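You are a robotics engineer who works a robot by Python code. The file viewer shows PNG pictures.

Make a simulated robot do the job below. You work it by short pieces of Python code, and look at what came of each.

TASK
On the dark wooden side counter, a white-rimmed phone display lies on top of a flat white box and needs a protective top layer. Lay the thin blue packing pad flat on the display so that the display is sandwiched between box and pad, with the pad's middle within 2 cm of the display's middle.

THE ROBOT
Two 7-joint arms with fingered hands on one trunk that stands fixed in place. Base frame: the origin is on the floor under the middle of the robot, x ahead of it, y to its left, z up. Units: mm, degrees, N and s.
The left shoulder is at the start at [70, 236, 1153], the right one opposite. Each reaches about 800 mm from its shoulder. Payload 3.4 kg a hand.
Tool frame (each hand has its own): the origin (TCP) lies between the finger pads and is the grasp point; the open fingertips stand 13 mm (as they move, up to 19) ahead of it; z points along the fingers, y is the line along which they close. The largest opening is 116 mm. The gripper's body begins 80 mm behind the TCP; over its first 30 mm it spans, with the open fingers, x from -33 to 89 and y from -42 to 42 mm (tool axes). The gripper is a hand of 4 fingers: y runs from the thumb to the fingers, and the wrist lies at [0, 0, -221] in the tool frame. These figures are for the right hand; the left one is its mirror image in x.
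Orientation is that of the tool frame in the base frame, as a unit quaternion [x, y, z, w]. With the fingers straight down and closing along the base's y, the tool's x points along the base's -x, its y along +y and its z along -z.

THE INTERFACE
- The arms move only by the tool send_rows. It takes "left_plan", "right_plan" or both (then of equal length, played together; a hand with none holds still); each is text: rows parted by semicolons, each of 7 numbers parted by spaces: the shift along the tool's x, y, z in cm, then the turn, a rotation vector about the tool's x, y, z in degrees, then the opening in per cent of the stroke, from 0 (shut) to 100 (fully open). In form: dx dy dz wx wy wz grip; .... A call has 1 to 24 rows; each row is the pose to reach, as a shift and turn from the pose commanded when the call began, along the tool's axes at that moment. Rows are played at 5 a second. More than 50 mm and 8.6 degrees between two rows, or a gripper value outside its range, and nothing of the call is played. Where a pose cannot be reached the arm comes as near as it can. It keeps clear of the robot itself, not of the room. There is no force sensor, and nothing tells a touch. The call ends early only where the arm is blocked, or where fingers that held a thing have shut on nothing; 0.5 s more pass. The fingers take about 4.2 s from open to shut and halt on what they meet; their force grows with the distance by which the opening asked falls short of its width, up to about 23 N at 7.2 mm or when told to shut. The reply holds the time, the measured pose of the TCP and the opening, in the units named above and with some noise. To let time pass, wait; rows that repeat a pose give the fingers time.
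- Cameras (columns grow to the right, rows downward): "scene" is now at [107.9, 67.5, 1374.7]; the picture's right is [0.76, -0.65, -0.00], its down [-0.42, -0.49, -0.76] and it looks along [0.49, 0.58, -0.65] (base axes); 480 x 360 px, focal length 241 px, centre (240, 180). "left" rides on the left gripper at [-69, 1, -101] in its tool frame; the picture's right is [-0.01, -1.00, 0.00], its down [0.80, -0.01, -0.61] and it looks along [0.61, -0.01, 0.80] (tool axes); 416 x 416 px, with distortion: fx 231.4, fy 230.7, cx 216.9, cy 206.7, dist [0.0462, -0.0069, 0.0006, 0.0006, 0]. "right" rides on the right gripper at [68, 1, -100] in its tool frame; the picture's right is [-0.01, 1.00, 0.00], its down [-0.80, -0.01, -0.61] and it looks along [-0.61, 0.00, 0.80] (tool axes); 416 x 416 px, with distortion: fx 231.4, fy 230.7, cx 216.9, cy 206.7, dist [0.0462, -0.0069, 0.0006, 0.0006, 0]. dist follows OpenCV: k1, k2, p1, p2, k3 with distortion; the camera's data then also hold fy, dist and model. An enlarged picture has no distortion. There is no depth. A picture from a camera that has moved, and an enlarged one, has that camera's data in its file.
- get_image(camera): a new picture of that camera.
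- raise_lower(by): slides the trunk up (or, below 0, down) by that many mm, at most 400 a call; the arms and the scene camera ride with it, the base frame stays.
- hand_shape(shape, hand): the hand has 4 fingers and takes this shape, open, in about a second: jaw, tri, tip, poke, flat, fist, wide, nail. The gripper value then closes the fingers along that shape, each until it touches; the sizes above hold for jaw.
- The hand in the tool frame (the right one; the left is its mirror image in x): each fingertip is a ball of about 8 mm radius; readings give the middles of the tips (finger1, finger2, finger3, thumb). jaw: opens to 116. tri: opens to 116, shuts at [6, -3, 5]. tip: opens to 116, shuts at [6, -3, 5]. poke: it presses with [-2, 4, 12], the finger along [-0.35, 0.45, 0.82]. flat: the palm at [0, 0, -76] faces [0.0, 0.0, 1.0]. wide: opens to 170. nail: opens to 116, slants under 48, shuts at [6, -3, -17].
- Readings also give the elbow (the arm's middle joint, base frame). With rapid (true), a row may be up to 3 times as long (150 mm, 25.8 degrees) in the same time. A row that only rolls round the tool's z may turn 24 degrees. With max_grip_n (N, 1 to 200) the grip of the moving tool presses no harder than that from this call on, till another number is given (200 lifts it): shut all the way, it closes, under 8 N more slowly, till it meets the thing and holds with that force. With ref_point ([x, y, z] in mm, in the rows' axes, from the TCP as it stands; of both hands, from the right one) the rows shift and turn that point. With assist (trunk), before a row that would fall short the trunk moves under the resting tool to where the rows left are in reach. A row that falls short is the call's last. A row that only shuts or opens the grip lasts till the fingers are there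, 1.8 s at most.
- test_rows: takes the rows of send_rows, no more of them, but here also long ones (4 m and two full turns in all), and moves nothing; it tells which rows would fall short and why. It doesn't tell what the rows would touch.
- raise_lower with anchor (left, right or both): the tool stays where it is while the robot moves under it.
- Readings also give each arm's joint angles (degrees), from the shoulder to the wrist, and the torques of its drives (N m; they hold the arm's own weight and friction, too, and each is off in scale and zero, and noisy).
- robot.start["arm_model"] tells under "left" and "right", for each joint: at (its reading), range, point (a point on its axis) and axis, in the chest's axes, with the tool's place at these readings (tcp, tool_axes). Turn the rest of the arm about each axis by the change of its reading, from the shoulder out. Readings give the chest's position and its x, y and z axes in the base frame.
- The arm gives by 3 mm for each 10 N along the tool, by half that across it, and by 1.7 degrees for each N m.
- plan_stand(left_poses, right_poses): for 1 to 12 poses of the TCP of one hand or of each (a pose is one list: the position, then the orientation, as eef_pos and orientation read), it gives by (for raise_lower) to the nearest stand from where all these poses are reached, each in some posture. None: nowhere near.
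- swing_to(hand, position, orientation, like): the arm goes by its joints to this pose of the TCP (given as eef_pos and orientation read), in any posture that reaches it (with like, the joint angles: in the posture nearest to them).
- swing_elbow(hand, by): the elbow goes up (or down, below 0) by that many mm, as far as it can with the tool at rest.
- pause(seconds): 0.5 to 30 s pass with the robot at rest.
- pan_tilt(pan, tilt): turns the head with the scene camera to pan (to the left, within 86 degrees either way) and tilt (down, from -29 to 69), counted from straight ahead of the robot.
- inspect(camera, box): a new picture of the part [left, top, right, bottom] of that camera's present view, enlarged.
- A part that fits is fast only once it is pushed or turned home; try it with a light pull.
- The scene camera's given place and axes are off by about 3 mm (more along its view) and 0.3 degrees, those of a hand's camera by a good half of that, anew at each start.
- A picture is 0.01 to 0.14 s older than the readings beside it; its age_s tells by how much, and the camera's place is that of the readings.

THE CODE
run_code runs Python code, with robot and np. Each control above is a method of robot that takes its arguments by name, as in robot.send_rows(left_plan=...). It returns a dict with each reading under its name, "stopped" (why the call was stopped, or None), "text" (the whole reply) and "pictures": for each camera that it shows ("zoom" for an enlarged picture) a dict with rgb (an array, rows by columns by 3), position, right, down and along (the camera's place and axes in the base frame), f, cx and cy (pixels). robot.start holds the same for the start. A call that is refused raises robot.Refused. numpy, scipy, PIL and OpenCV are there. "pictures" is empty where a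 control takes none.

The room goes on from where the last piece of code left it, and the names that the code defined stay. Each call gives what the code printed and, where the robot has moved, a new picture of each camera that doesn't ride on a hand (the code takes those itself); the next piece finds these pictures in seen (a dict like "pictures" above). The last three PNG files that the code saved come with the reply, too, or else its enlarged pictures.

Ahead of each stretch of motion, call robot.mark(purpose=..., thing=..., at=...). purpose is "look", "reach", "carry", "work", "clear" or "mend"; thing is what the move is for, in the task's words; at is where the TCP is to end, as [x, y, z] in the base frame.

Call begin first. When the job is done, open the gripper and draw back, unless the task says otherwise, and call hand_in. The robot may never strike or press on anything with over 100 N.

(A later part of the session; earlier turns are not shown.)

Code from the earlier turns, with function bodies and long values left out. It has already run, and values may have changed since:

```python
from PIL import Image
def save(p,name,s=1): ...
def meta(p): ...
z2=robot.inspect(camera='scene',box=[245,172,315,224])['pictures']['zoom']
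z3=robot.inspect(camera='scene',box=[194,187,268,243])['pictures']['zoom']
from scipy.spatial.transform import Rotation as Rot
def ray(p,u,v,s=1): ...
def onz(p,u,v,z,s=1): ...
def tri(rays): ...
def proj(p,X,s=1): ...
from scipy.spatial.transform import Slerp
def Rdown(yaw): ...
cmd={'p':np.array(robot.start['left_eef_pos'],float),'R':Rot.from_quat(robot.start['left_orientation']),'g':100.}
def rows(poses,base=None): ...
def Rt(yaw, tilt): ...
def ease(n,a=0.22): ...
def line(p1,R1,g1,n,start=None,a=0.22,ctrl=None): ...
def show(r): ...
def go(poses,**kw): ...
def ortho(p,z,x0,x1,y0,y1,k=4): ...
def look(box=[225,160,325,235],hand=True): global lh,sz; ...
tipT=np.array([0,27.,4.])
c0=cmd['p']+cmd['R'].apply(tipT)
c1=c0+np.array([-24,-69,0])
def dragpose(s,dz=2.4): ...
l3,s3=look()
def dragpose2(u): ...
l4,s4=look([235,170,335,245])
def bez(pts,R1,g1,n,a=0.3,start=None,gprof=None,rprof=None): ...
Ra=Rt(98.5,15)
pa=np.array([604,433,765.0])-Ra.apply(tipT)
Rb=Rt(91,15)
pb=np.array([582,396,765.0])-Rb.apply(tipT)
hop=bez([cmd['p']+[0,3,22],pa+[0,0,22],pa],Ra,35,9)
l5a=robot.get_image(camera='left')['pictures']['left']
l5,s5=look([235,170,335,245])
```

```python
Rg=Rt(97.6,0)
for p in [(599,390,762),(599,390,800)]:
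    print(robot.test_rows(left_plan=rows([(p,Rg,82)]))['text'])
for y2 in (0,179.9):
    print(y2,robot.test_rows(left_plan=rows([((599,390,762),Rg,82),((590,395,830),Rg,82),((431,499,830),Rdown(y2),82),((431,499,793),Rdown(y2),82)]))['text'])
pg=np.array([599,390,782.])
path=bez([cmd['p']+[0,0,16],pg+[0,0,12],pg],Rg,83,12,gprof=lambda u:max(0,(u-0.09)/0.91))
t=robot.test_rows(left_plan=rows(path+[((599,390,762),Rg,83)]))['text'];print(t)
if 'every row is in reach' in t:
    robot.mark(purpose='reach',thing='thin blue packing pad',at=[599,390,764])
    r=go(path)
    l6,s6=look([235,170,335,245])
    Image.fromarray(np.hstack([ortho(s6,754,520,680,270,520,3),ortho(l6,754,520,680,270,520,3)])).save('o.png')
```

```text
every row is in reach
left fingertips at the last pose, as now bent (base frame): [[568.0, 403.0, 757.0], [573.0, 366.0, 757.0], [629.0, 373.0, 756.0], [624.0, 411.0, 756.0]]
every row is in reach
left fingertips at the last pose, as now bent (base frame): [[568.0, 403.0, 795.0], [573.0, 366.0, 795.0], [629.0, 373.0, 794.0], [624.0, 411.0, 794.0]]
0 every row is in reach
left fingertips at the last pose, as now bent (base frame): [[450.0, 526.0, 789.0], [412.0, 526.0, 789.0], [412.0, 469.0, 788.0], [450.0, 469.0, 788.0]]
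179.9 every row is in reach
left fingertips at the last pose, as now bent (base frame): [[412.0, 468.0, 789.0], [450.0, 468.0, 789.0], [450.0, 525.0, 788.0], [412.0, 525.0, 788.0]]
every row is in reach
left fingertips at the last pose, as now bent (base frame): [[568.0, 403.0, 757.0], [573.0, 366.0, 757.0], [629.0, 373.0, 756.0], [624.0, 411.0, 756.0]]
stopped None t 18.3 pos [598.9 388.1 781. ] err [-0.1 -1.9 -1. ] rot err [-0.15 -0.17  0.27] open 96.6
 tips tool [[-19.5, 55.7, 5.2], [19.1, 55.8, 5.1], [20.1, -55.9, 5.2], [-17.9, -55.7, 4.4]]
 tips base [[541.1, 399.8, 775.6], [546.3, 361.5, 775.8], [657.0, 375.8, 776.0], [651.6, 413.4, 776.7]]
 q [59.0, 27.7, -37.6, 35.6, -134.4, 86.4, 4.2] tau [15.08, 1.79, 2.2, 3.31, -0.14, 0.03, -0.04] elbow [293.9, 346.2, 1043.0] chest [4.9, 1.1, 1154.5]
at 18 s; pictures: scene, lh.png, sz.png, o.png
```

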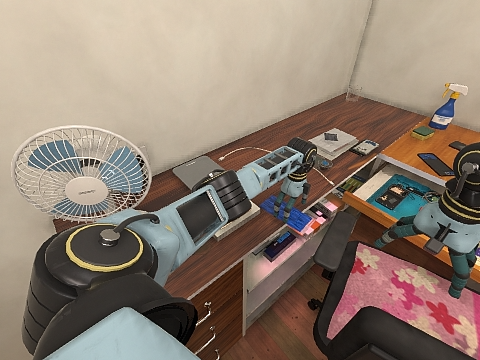

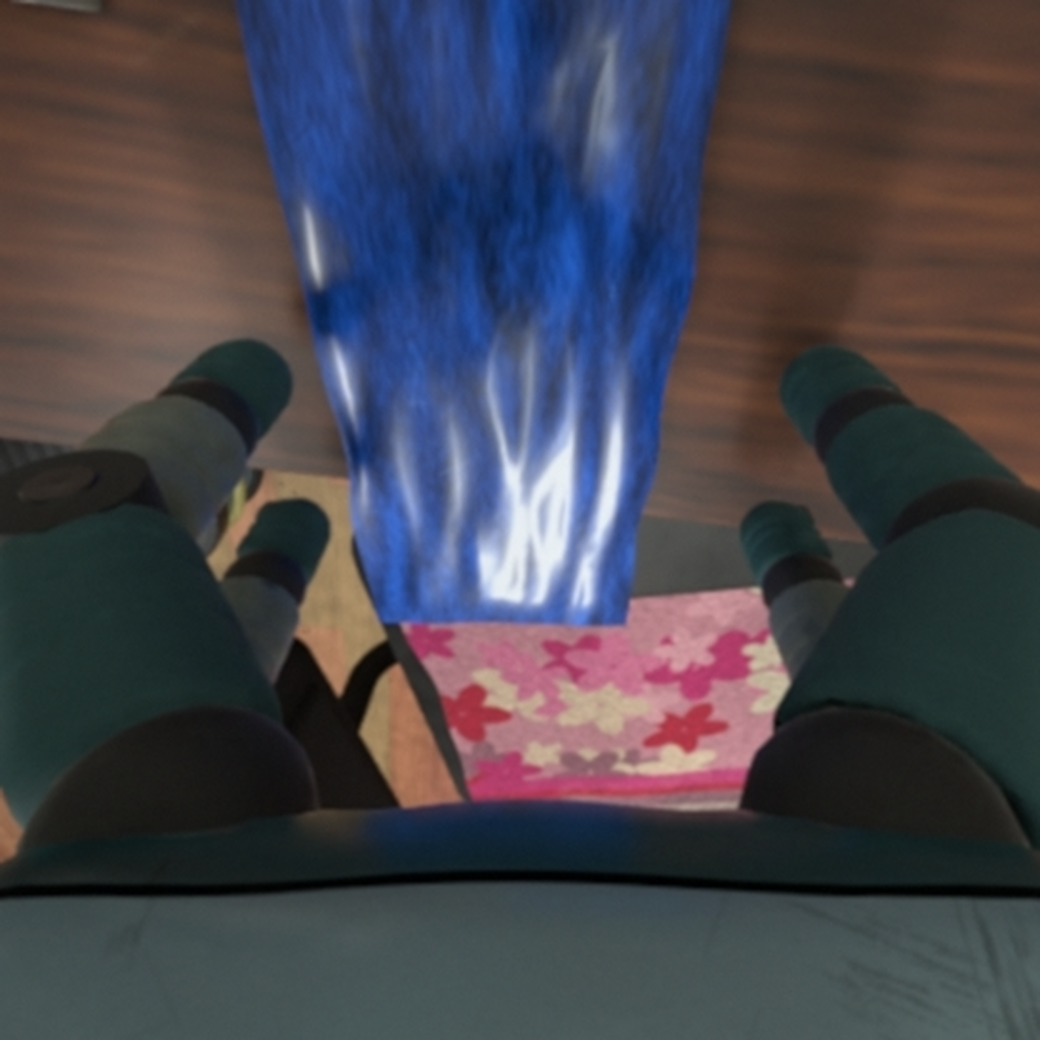

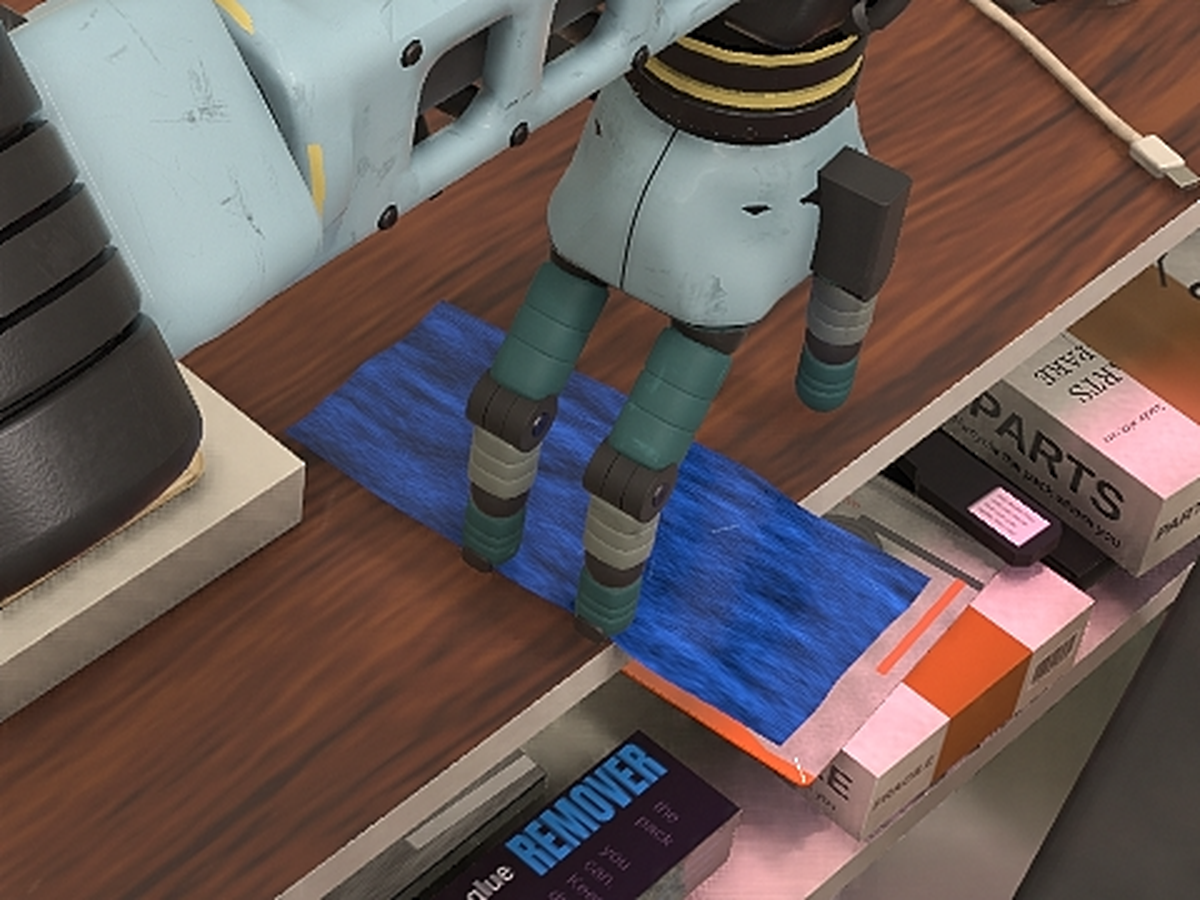

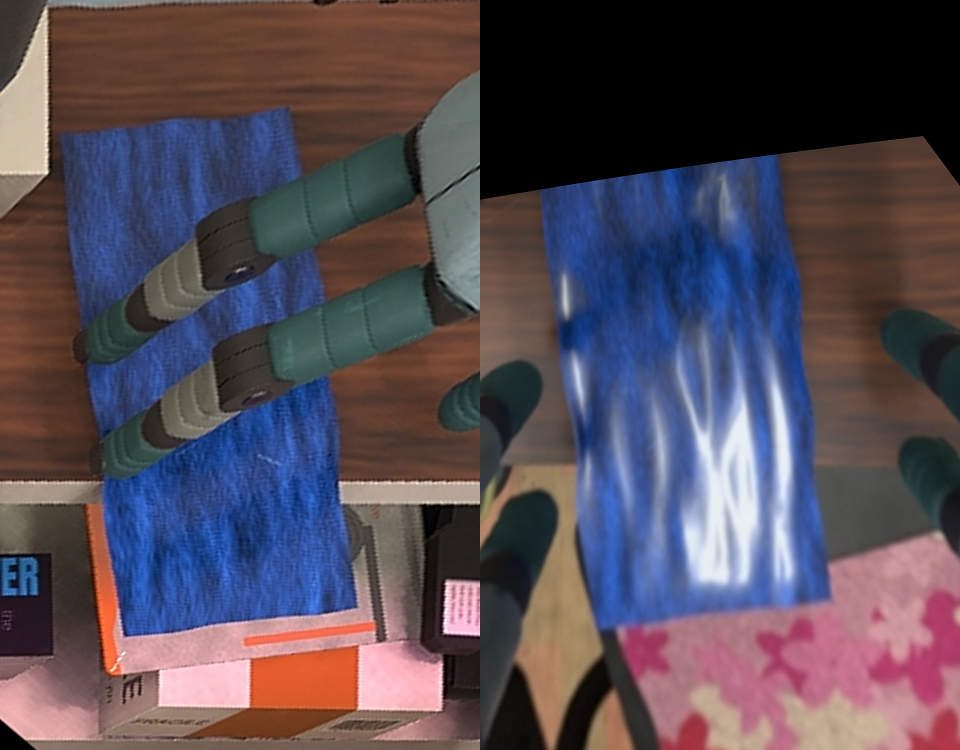

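```python
robot.mark(purpose='reach',thing='thin blue packing pad',at=[588.5,394,764])
r=go(bez([[588.5,394.5,779],[588.5,394.5,764]],Rt(97.4,0),78,6,a=0.4,gprof=lambda u:max(0,2*u-1)))
l7,s7=look([245,180,325,240])
Image.fromarray(np.hstack([ortho(s7,754,510,670,270,520,3),ortho(l7,754,510,670,270,520,3)])).save('o.png')
```

```text
stopped None t 20.1 pos [589.1 393.8 767.4] err [ 0.6 -0.7  3.4] rot err [-0.15 -0.17  0.47] open 90.5
 tips tool [[-19.4, 51.4, 5.7], [19.3, 53.0, 4.6], [18.6, -53.0, 4.7], [-18.9, -52.8, 5.7]]
 tips base [[535.5, 406.0, 761.5], [539.3, 367.4, 762.7], [644.2, 382.6, 762.9], [638.8, 419.7, 761.8]]
 q [55.8, 29.4, -37.4, 38.6, -133.6, 85.5, 4.7] tau [10.47, 1.48, 1.27, 1.3, -0.14, 0.1, -0.01] elbow [288.1, 355.8, 1032.7] chest [3.6, 0.6, 1152.7]
at 20 s; pictures: scene, lh.png, sz.png, o.png
```

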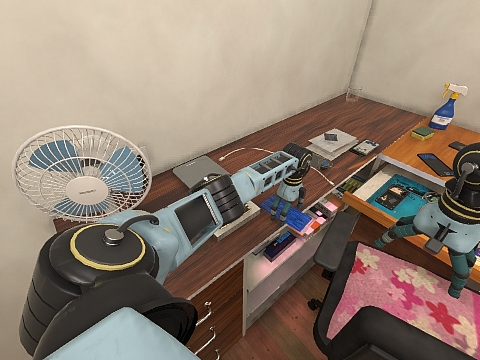

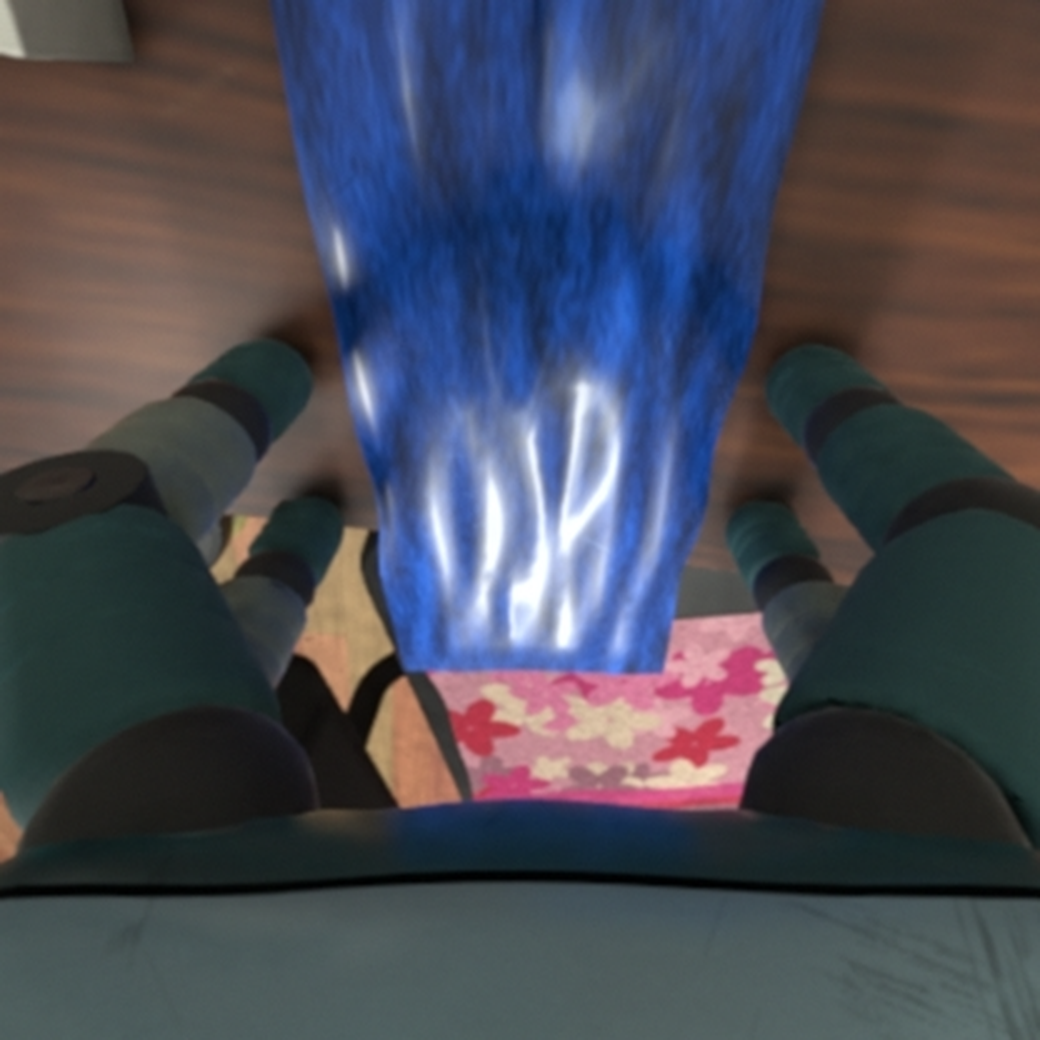

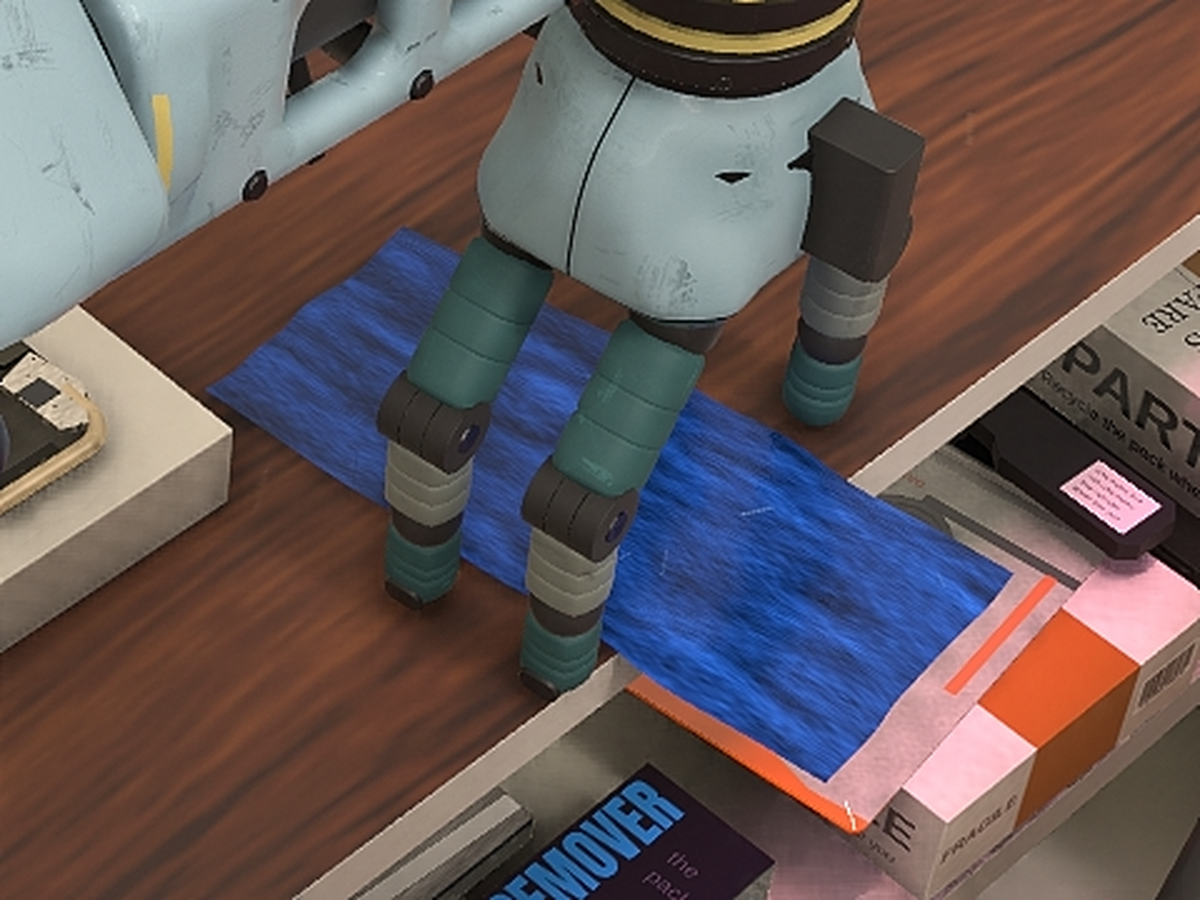

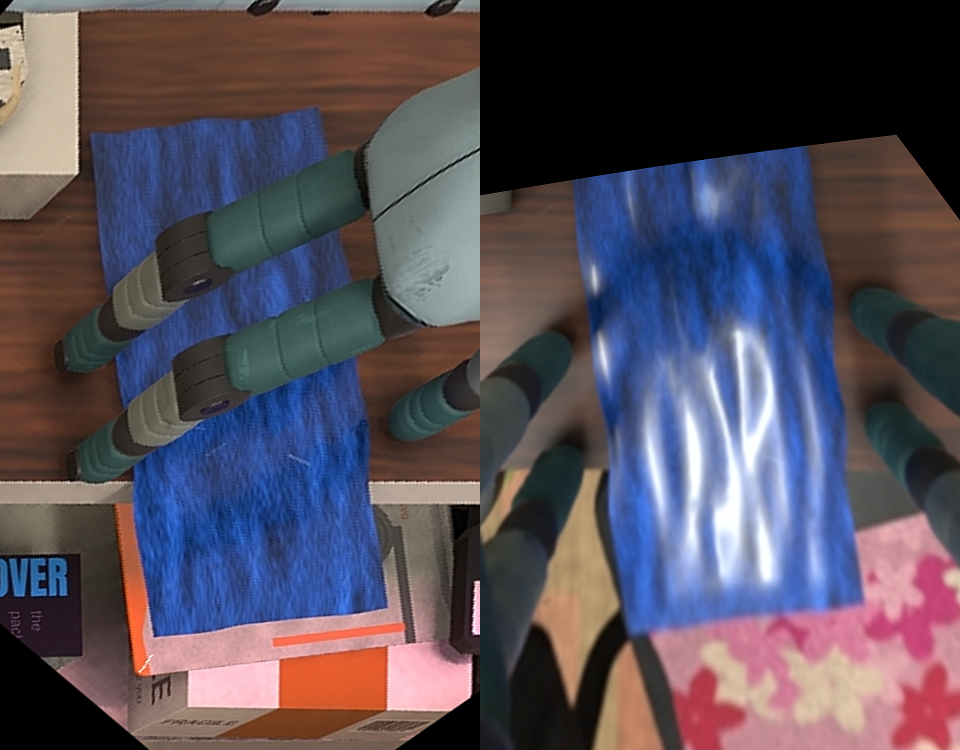

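```python
robot.mark(purpose='reach',thing='thin blue packing pad',at=[588.5,394,767])
p=cmd['p']+[0,0,2.3]
r=go([(p,cmd['R'],74),(p,cmd['R'],0)],max_grip_n=6)
print(r['text'][:600])
l8,s8=look([245,180,325,240])
```

```text
stopped None t 21.2 pos [589.4 392.6 767.4] err [ 0.9 -1.9  1.1] rot err [-0.15 -0.17  0.47] open 61.5
 tips tool [[-19.7, 37.6, 5.1], [18.9, 38.5, 5.2], [19.1, -38.2, 5.2], [-18.6, -39.9, 5.3]]
 tips base [[549.5, 407.0, 762.1], [553.9, 368.6, 762.2], [629.9, 378.9, 762.4], [626.4, 416.5, 762.1]]
 q [55.6, 29.7, -37.3, 39.4, -133.5, 85.8, 5.0] tau [10.95, 2.04, 1.81, 2.63, -0.05, -0.12, -0.05] elbow [284.9, 357.7, 1031.2] chest [3.9, 0.8, 1152.6]
time_s: 21.2
left_eef_pos: [589.4, 392.6, 767.4]
left_orientation: [0.754, -0.657, 0.002, 0.0]
left_opening: 61.5
left_shape: jaw
left_fingertips: [[-19.7, 37.6, 5.1], [18.9, 38.5, 5.2], [19.1, -38.2, 5.2], [-18.6, -39.9, 5.3]]
left_joint angles: [55.6, 29.7, -37.3, 39.4, -133.5, 85.8, 5.0]
left_joint torques: [10.95, 2.04, 1.81, 2.63, -0.05, -0.12, -0.05]
left_elbow: [284.9, 357.7, 1031.2]
right_eef_pos: [531.9, 43.0, 961.4]
right_orientation: [0.0, 1.0, -0.001, -0.001]
right_opening: 116.0
right_shape: jaw
right_fingertips: [[19.6, 66.1, 5.2], [-18.5, 65.6, 5.4], [-19.4, -65.8, 5.0], [19.8,
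at 21 s; pictures: scene, lh.png, sz.png
```

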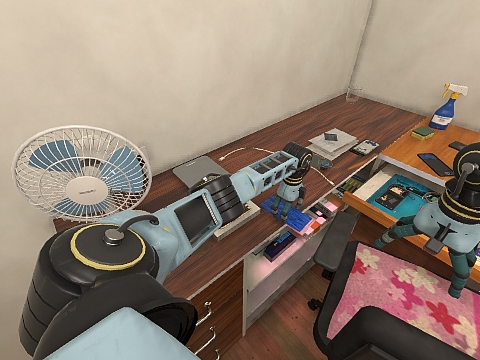

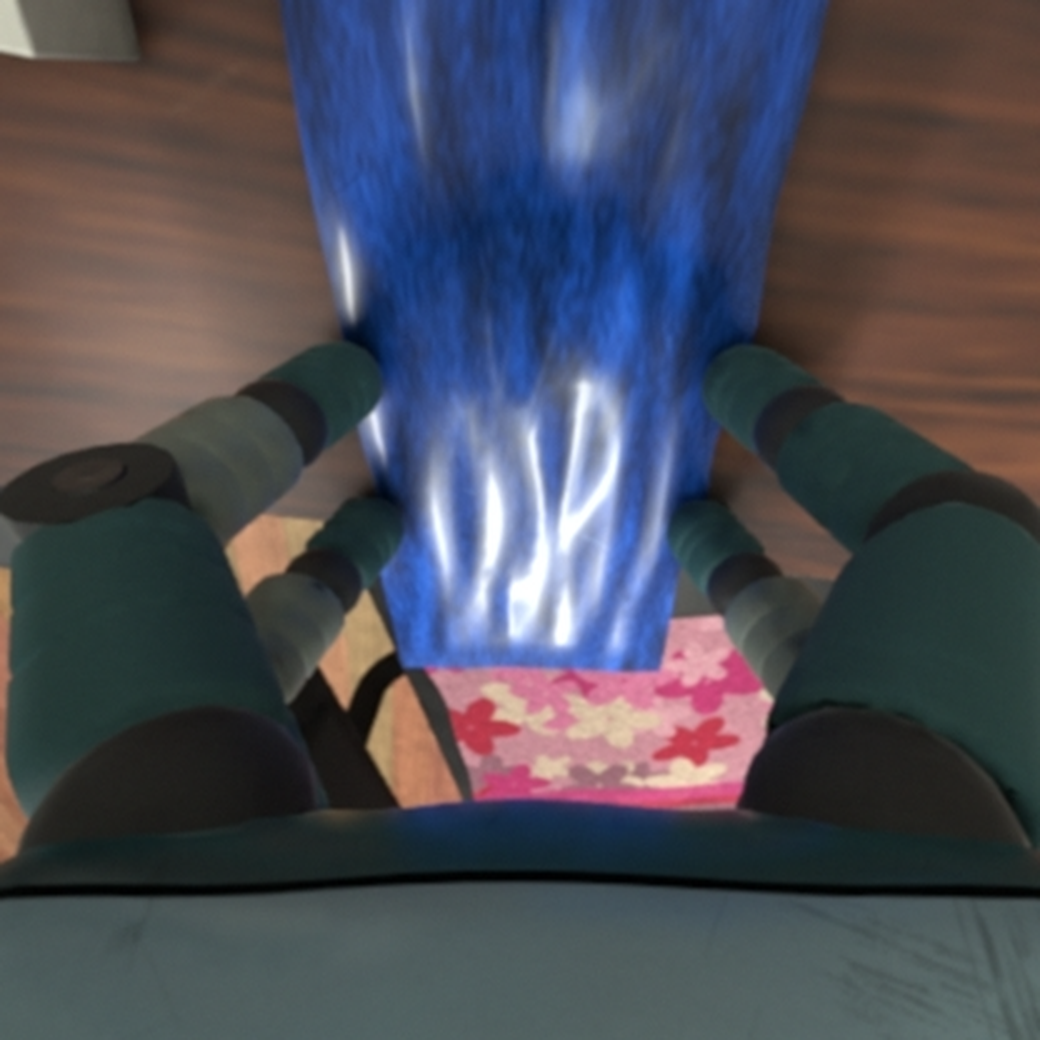

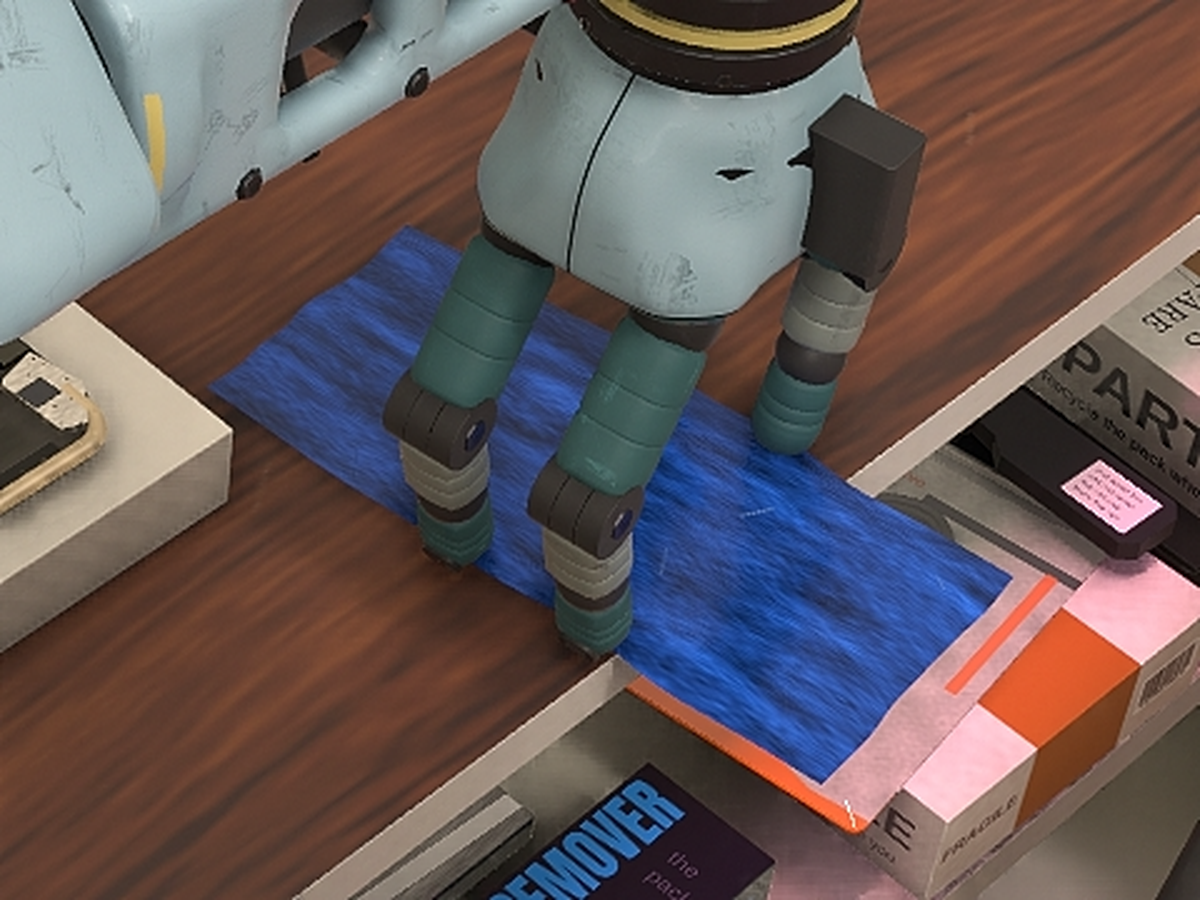

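```python
robot.mark(purpose='carry',thing='thin blue packing pad',at=[431,499,799])
r=go(line(cmd['p']+[0,2,20],cmd['R'],0,5,a=0.4))
l9,s9=look([245,180,325,240])
```

```text
stopped None t 22.6 pos [590.2 393.5 785.6] err [ 1.7 -3.  -0.7] rot err [-0.15 -0.17  0.47] open 56.5
 tips tool [[-19.3, 35.2, 4.0], [18.9, 36.1, 4.1], [18.9, -36.2, 3.5], [-19.3, -37.2, 4.2]]
 tips base [[552.7, 407.8, 781.4], [557.0, 369.8, 781.5], [628.7, 379.7, 782.3], [624.4, 417.7, 781.4]]
 q [55.7, 31.4, -37.1, 43.2, -132.9, 88.6, 6.2] tau [14.77, 3.1, 2.98, 3.64, 0.01, 0.07, -0.07] elbow [284.1, 363.8, 1036.0] chest [4.1, 2.3, 1151.5]
at 23 s; pictures: scene, lh.png, sz.png
```

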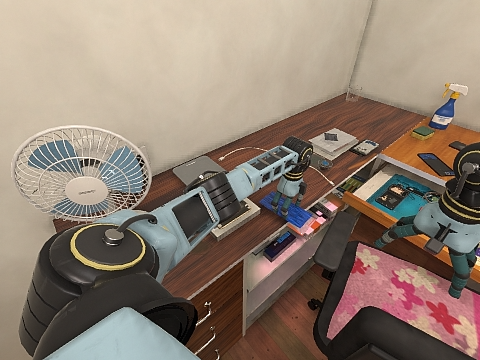

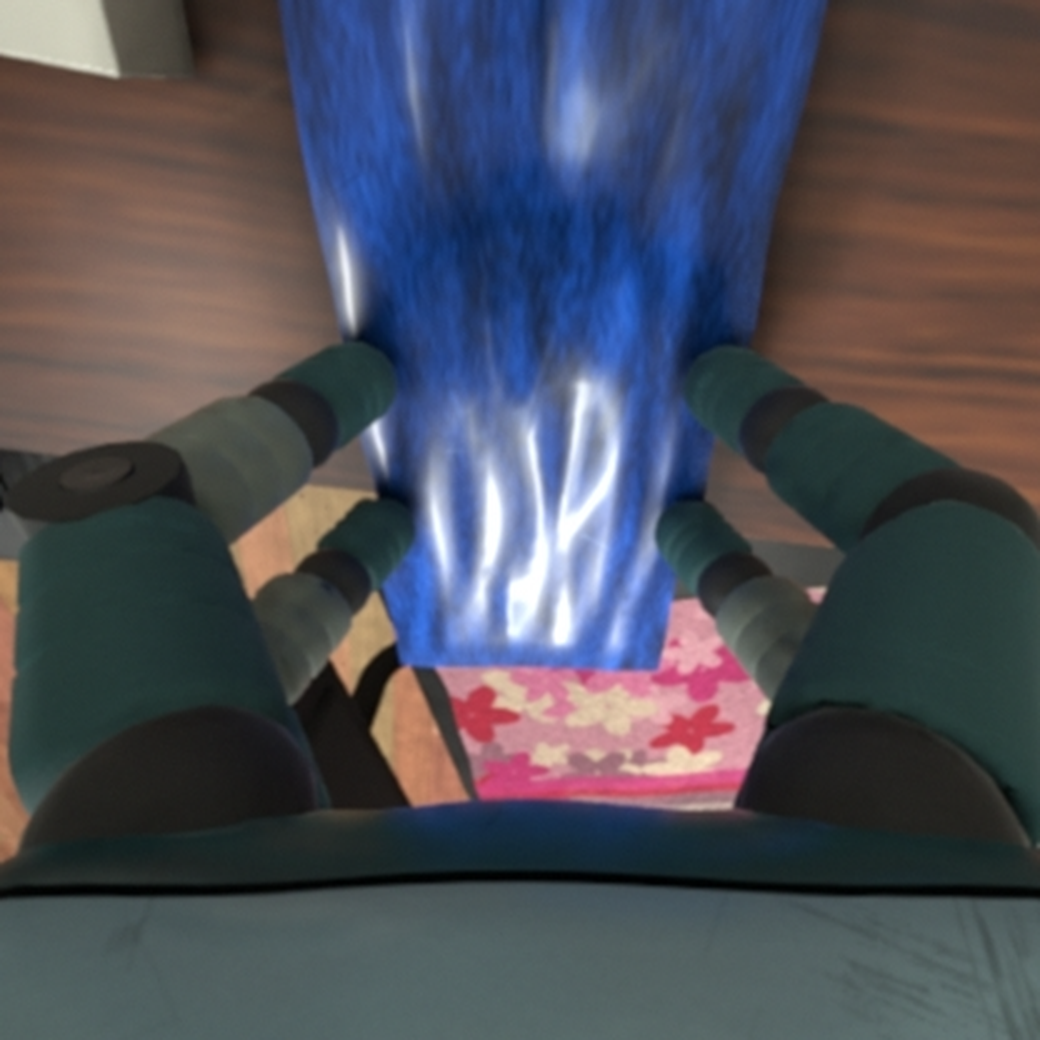

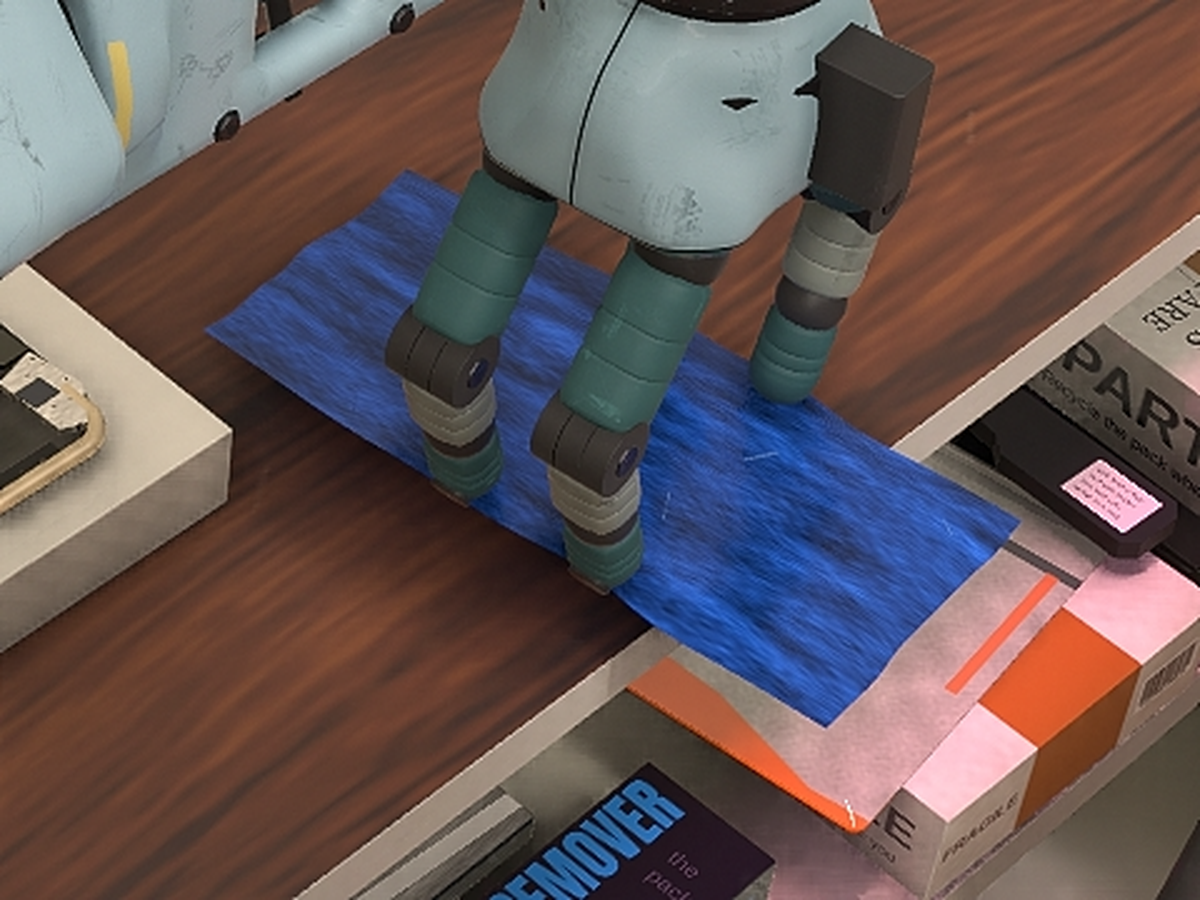

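```python
Rf=Rt(180.4,0)
path=bez([cmd['p']+[-8,8,62],[450,492,835],[435,500,807.5]],Rf,0,16,a=0.25,rprof=lambda s:float(np.clip((s-0.04)/0.96,0,1)))
print(np.array([p for p,_,_ in path]).round(0).tolist())
t=robot.test_rows(left_plan=rows(path))['text'];print(t)
if 'every row is in reach' in t:
    robot.mark(purpose='carry',thing='thin blue packing pad',at=[435,500,798])
    r=go(path)
    l10,s10=look([190,175,280,243])
    Image.fromarray(np.vstack([ortho(z3,780,320,540,430,570,3),ortho(s10,794,320,540,430,570,3),ortho(l10,794,320,540,430,570,3)])).save('o.png')
```

```text
[[588.0, 397.0, 788.0], [587.0, 398.0, 794.0], [583.0, 401.0, 802.0], [575.0, 406.0, 811.0], [563.0, 415.0, 820.0], [548.0, 425.0, 826.0], [532.0, 437.0, 829.0], [514.0, 448.0, 830.0], [497.0, 460.0, 830.0], [480.0, 471.0, 828.0], [464.0, 482.0, 824.0], [451.0, 490.0, 820.0], [442.0, 496.0, 815.0], [437.0, 499.0, 811.0], [435.0, 500.0, 808.0], [435.0, 500.0, 808.0]]
every row is in reach
left fingertips at the last pose, as now bent (base frame): [[416.0, 462.0, 803.0], [454.0, 462.0, 803.0], [453.0, 534.0, 803.0], [415.0, 535.0, 803.0]]
stopped None t 26.4 pos [434.6 498.2 807.7] err [-0.4 -1.8  0.2] rot err [-0.    0.    0.17] open 56.4
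 tips tool [[-19.3, 35.2, 4.0], [18.9, 36.1, 4.1], [18.9, -36.2, 3.5], [-19.3, -37.2, 4.2]]
 tips base [[415.7, 462.8, 803.7], [453.9, 462.3, 803.6], [453.1, 534.6, 804.2], [414.9, 535.2, 803.5]]
 q [11.7, 53.8, -0.3, 85.8, -126.8, 98.8, 87.3] tau [8.36, 8.68, 4.33, 3.12, 0.06, -0.03, -0.04] elbow [129.4, 455.0, 1002.8] chest [3.6, 2.6, 1154.0]
at 26 s; pictures: scene, lh.png, sz.png, o.png
```

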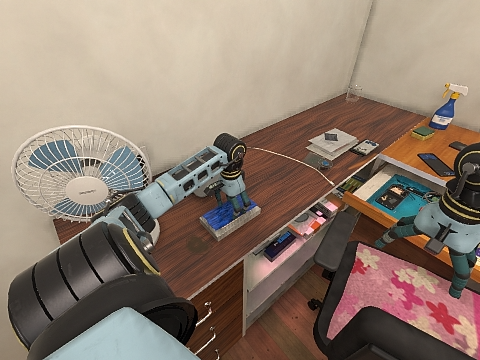

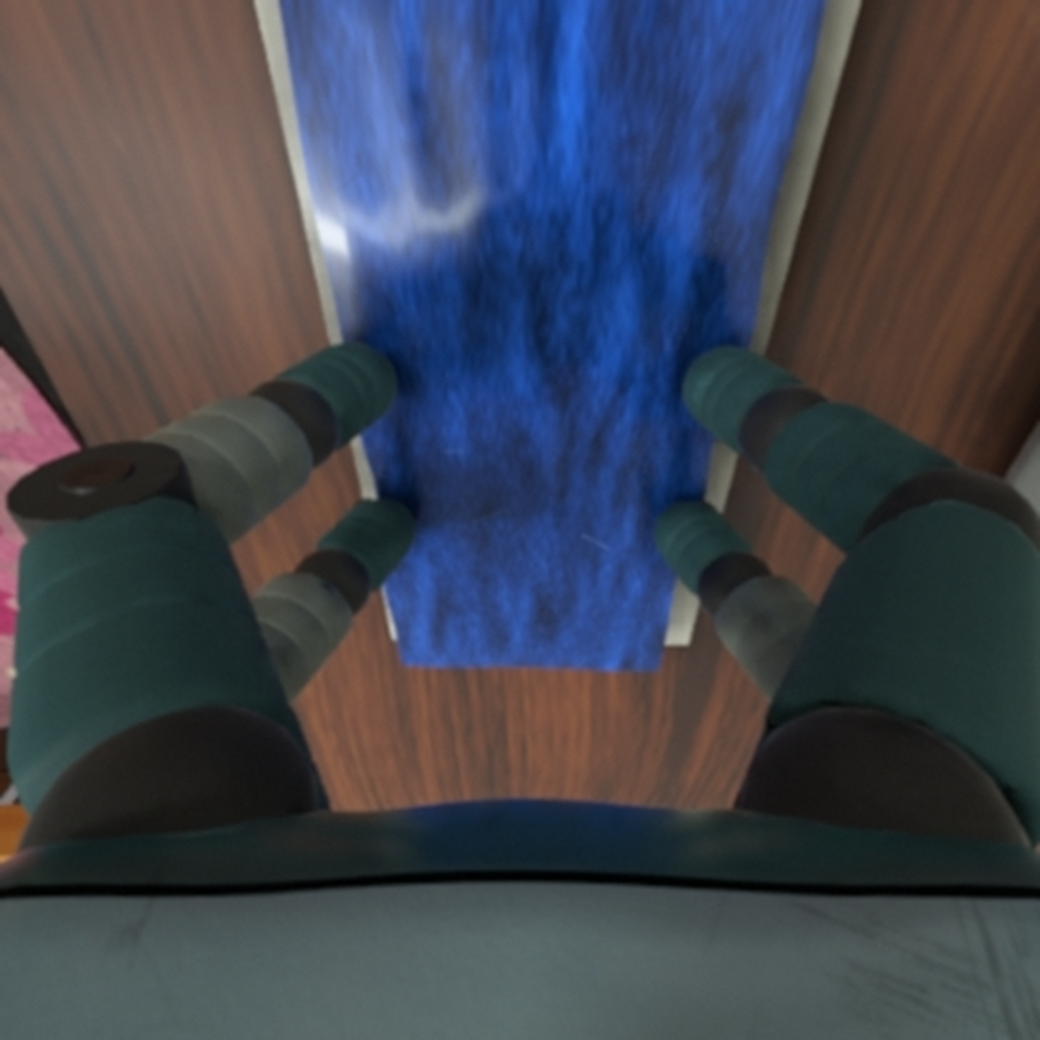

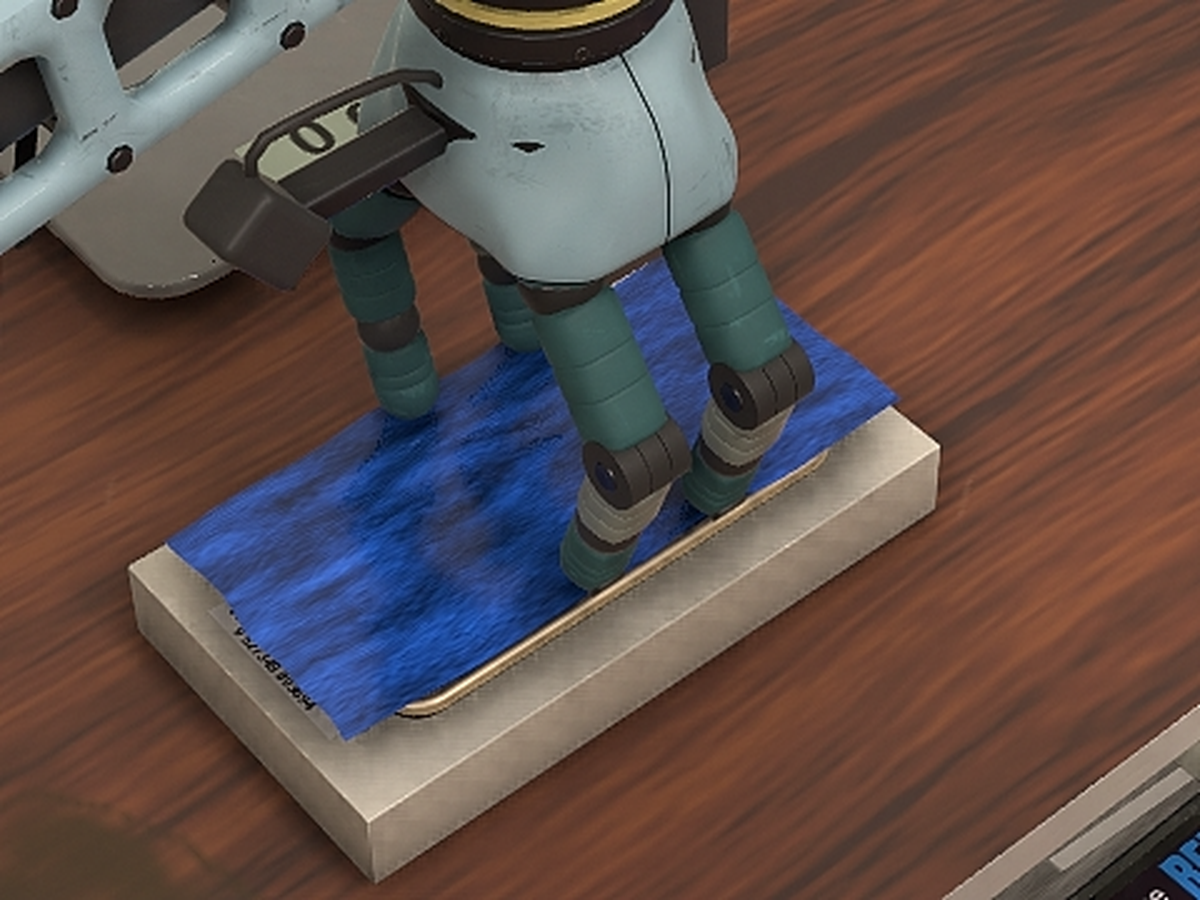

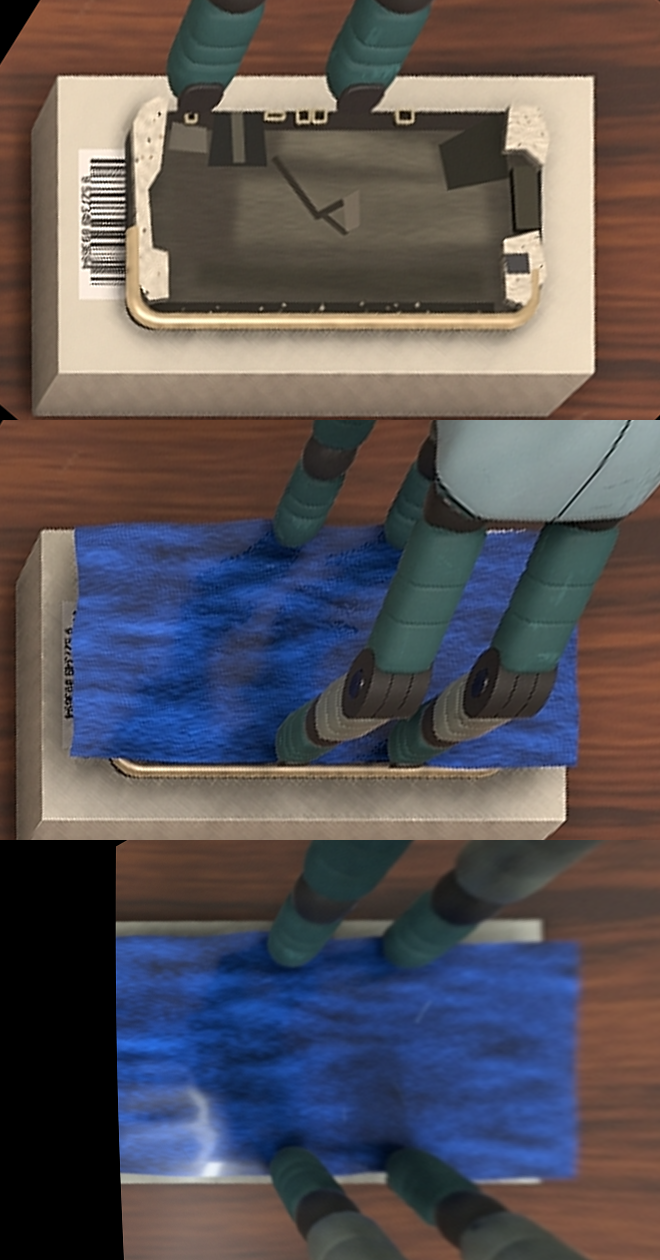

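```python
pf=np.array([438.3,502,797.0])
robot.mark(purpose='carry',thing='thin blue packing pad',at=pf.tolist())
r=go(bez([pf+[0,0,6],pf],Rt(180.8,0),0,5,a=0.4))
l11,s11=look([190,175,280,243])
Image.fromarray(np.vstack([ortho(z3,780,320,540,430,570,3),ortho(s11,784,320,540,430,570,3)])).save('o.png')
```

```text
stopped None t 27.7 pos [437.2 498.7 797.5] err [-1.1 -3.3  0.5] rot err [-0.   -0.    0.23] open 56.4
 tips tool [[-19.3, 35.2, 4.0], [18.9, 36.1, 4.1], [18.9, -36.2, 3.5], [-19.3, -37.2, 4.2]]
 tips base [[418.5, 463.2, 793.5], [456.7, 462.9, 793.4], [455.4, 535.2, 794.0], [417.2, 535.5, 793.3]]
 q [12.8, 53.0, -1.7, 83.6, -127.6, 97.5, 86.9] tau [6.97, 7.84, 4.39, 3.04, 0.02, 0.09, 0.0] elbow [134.4, 452.2, 998.5] chest [3.5, 2.5, 1154.1]
at 28 s; pictures: scene, lh.png, sz.png, o.png
```

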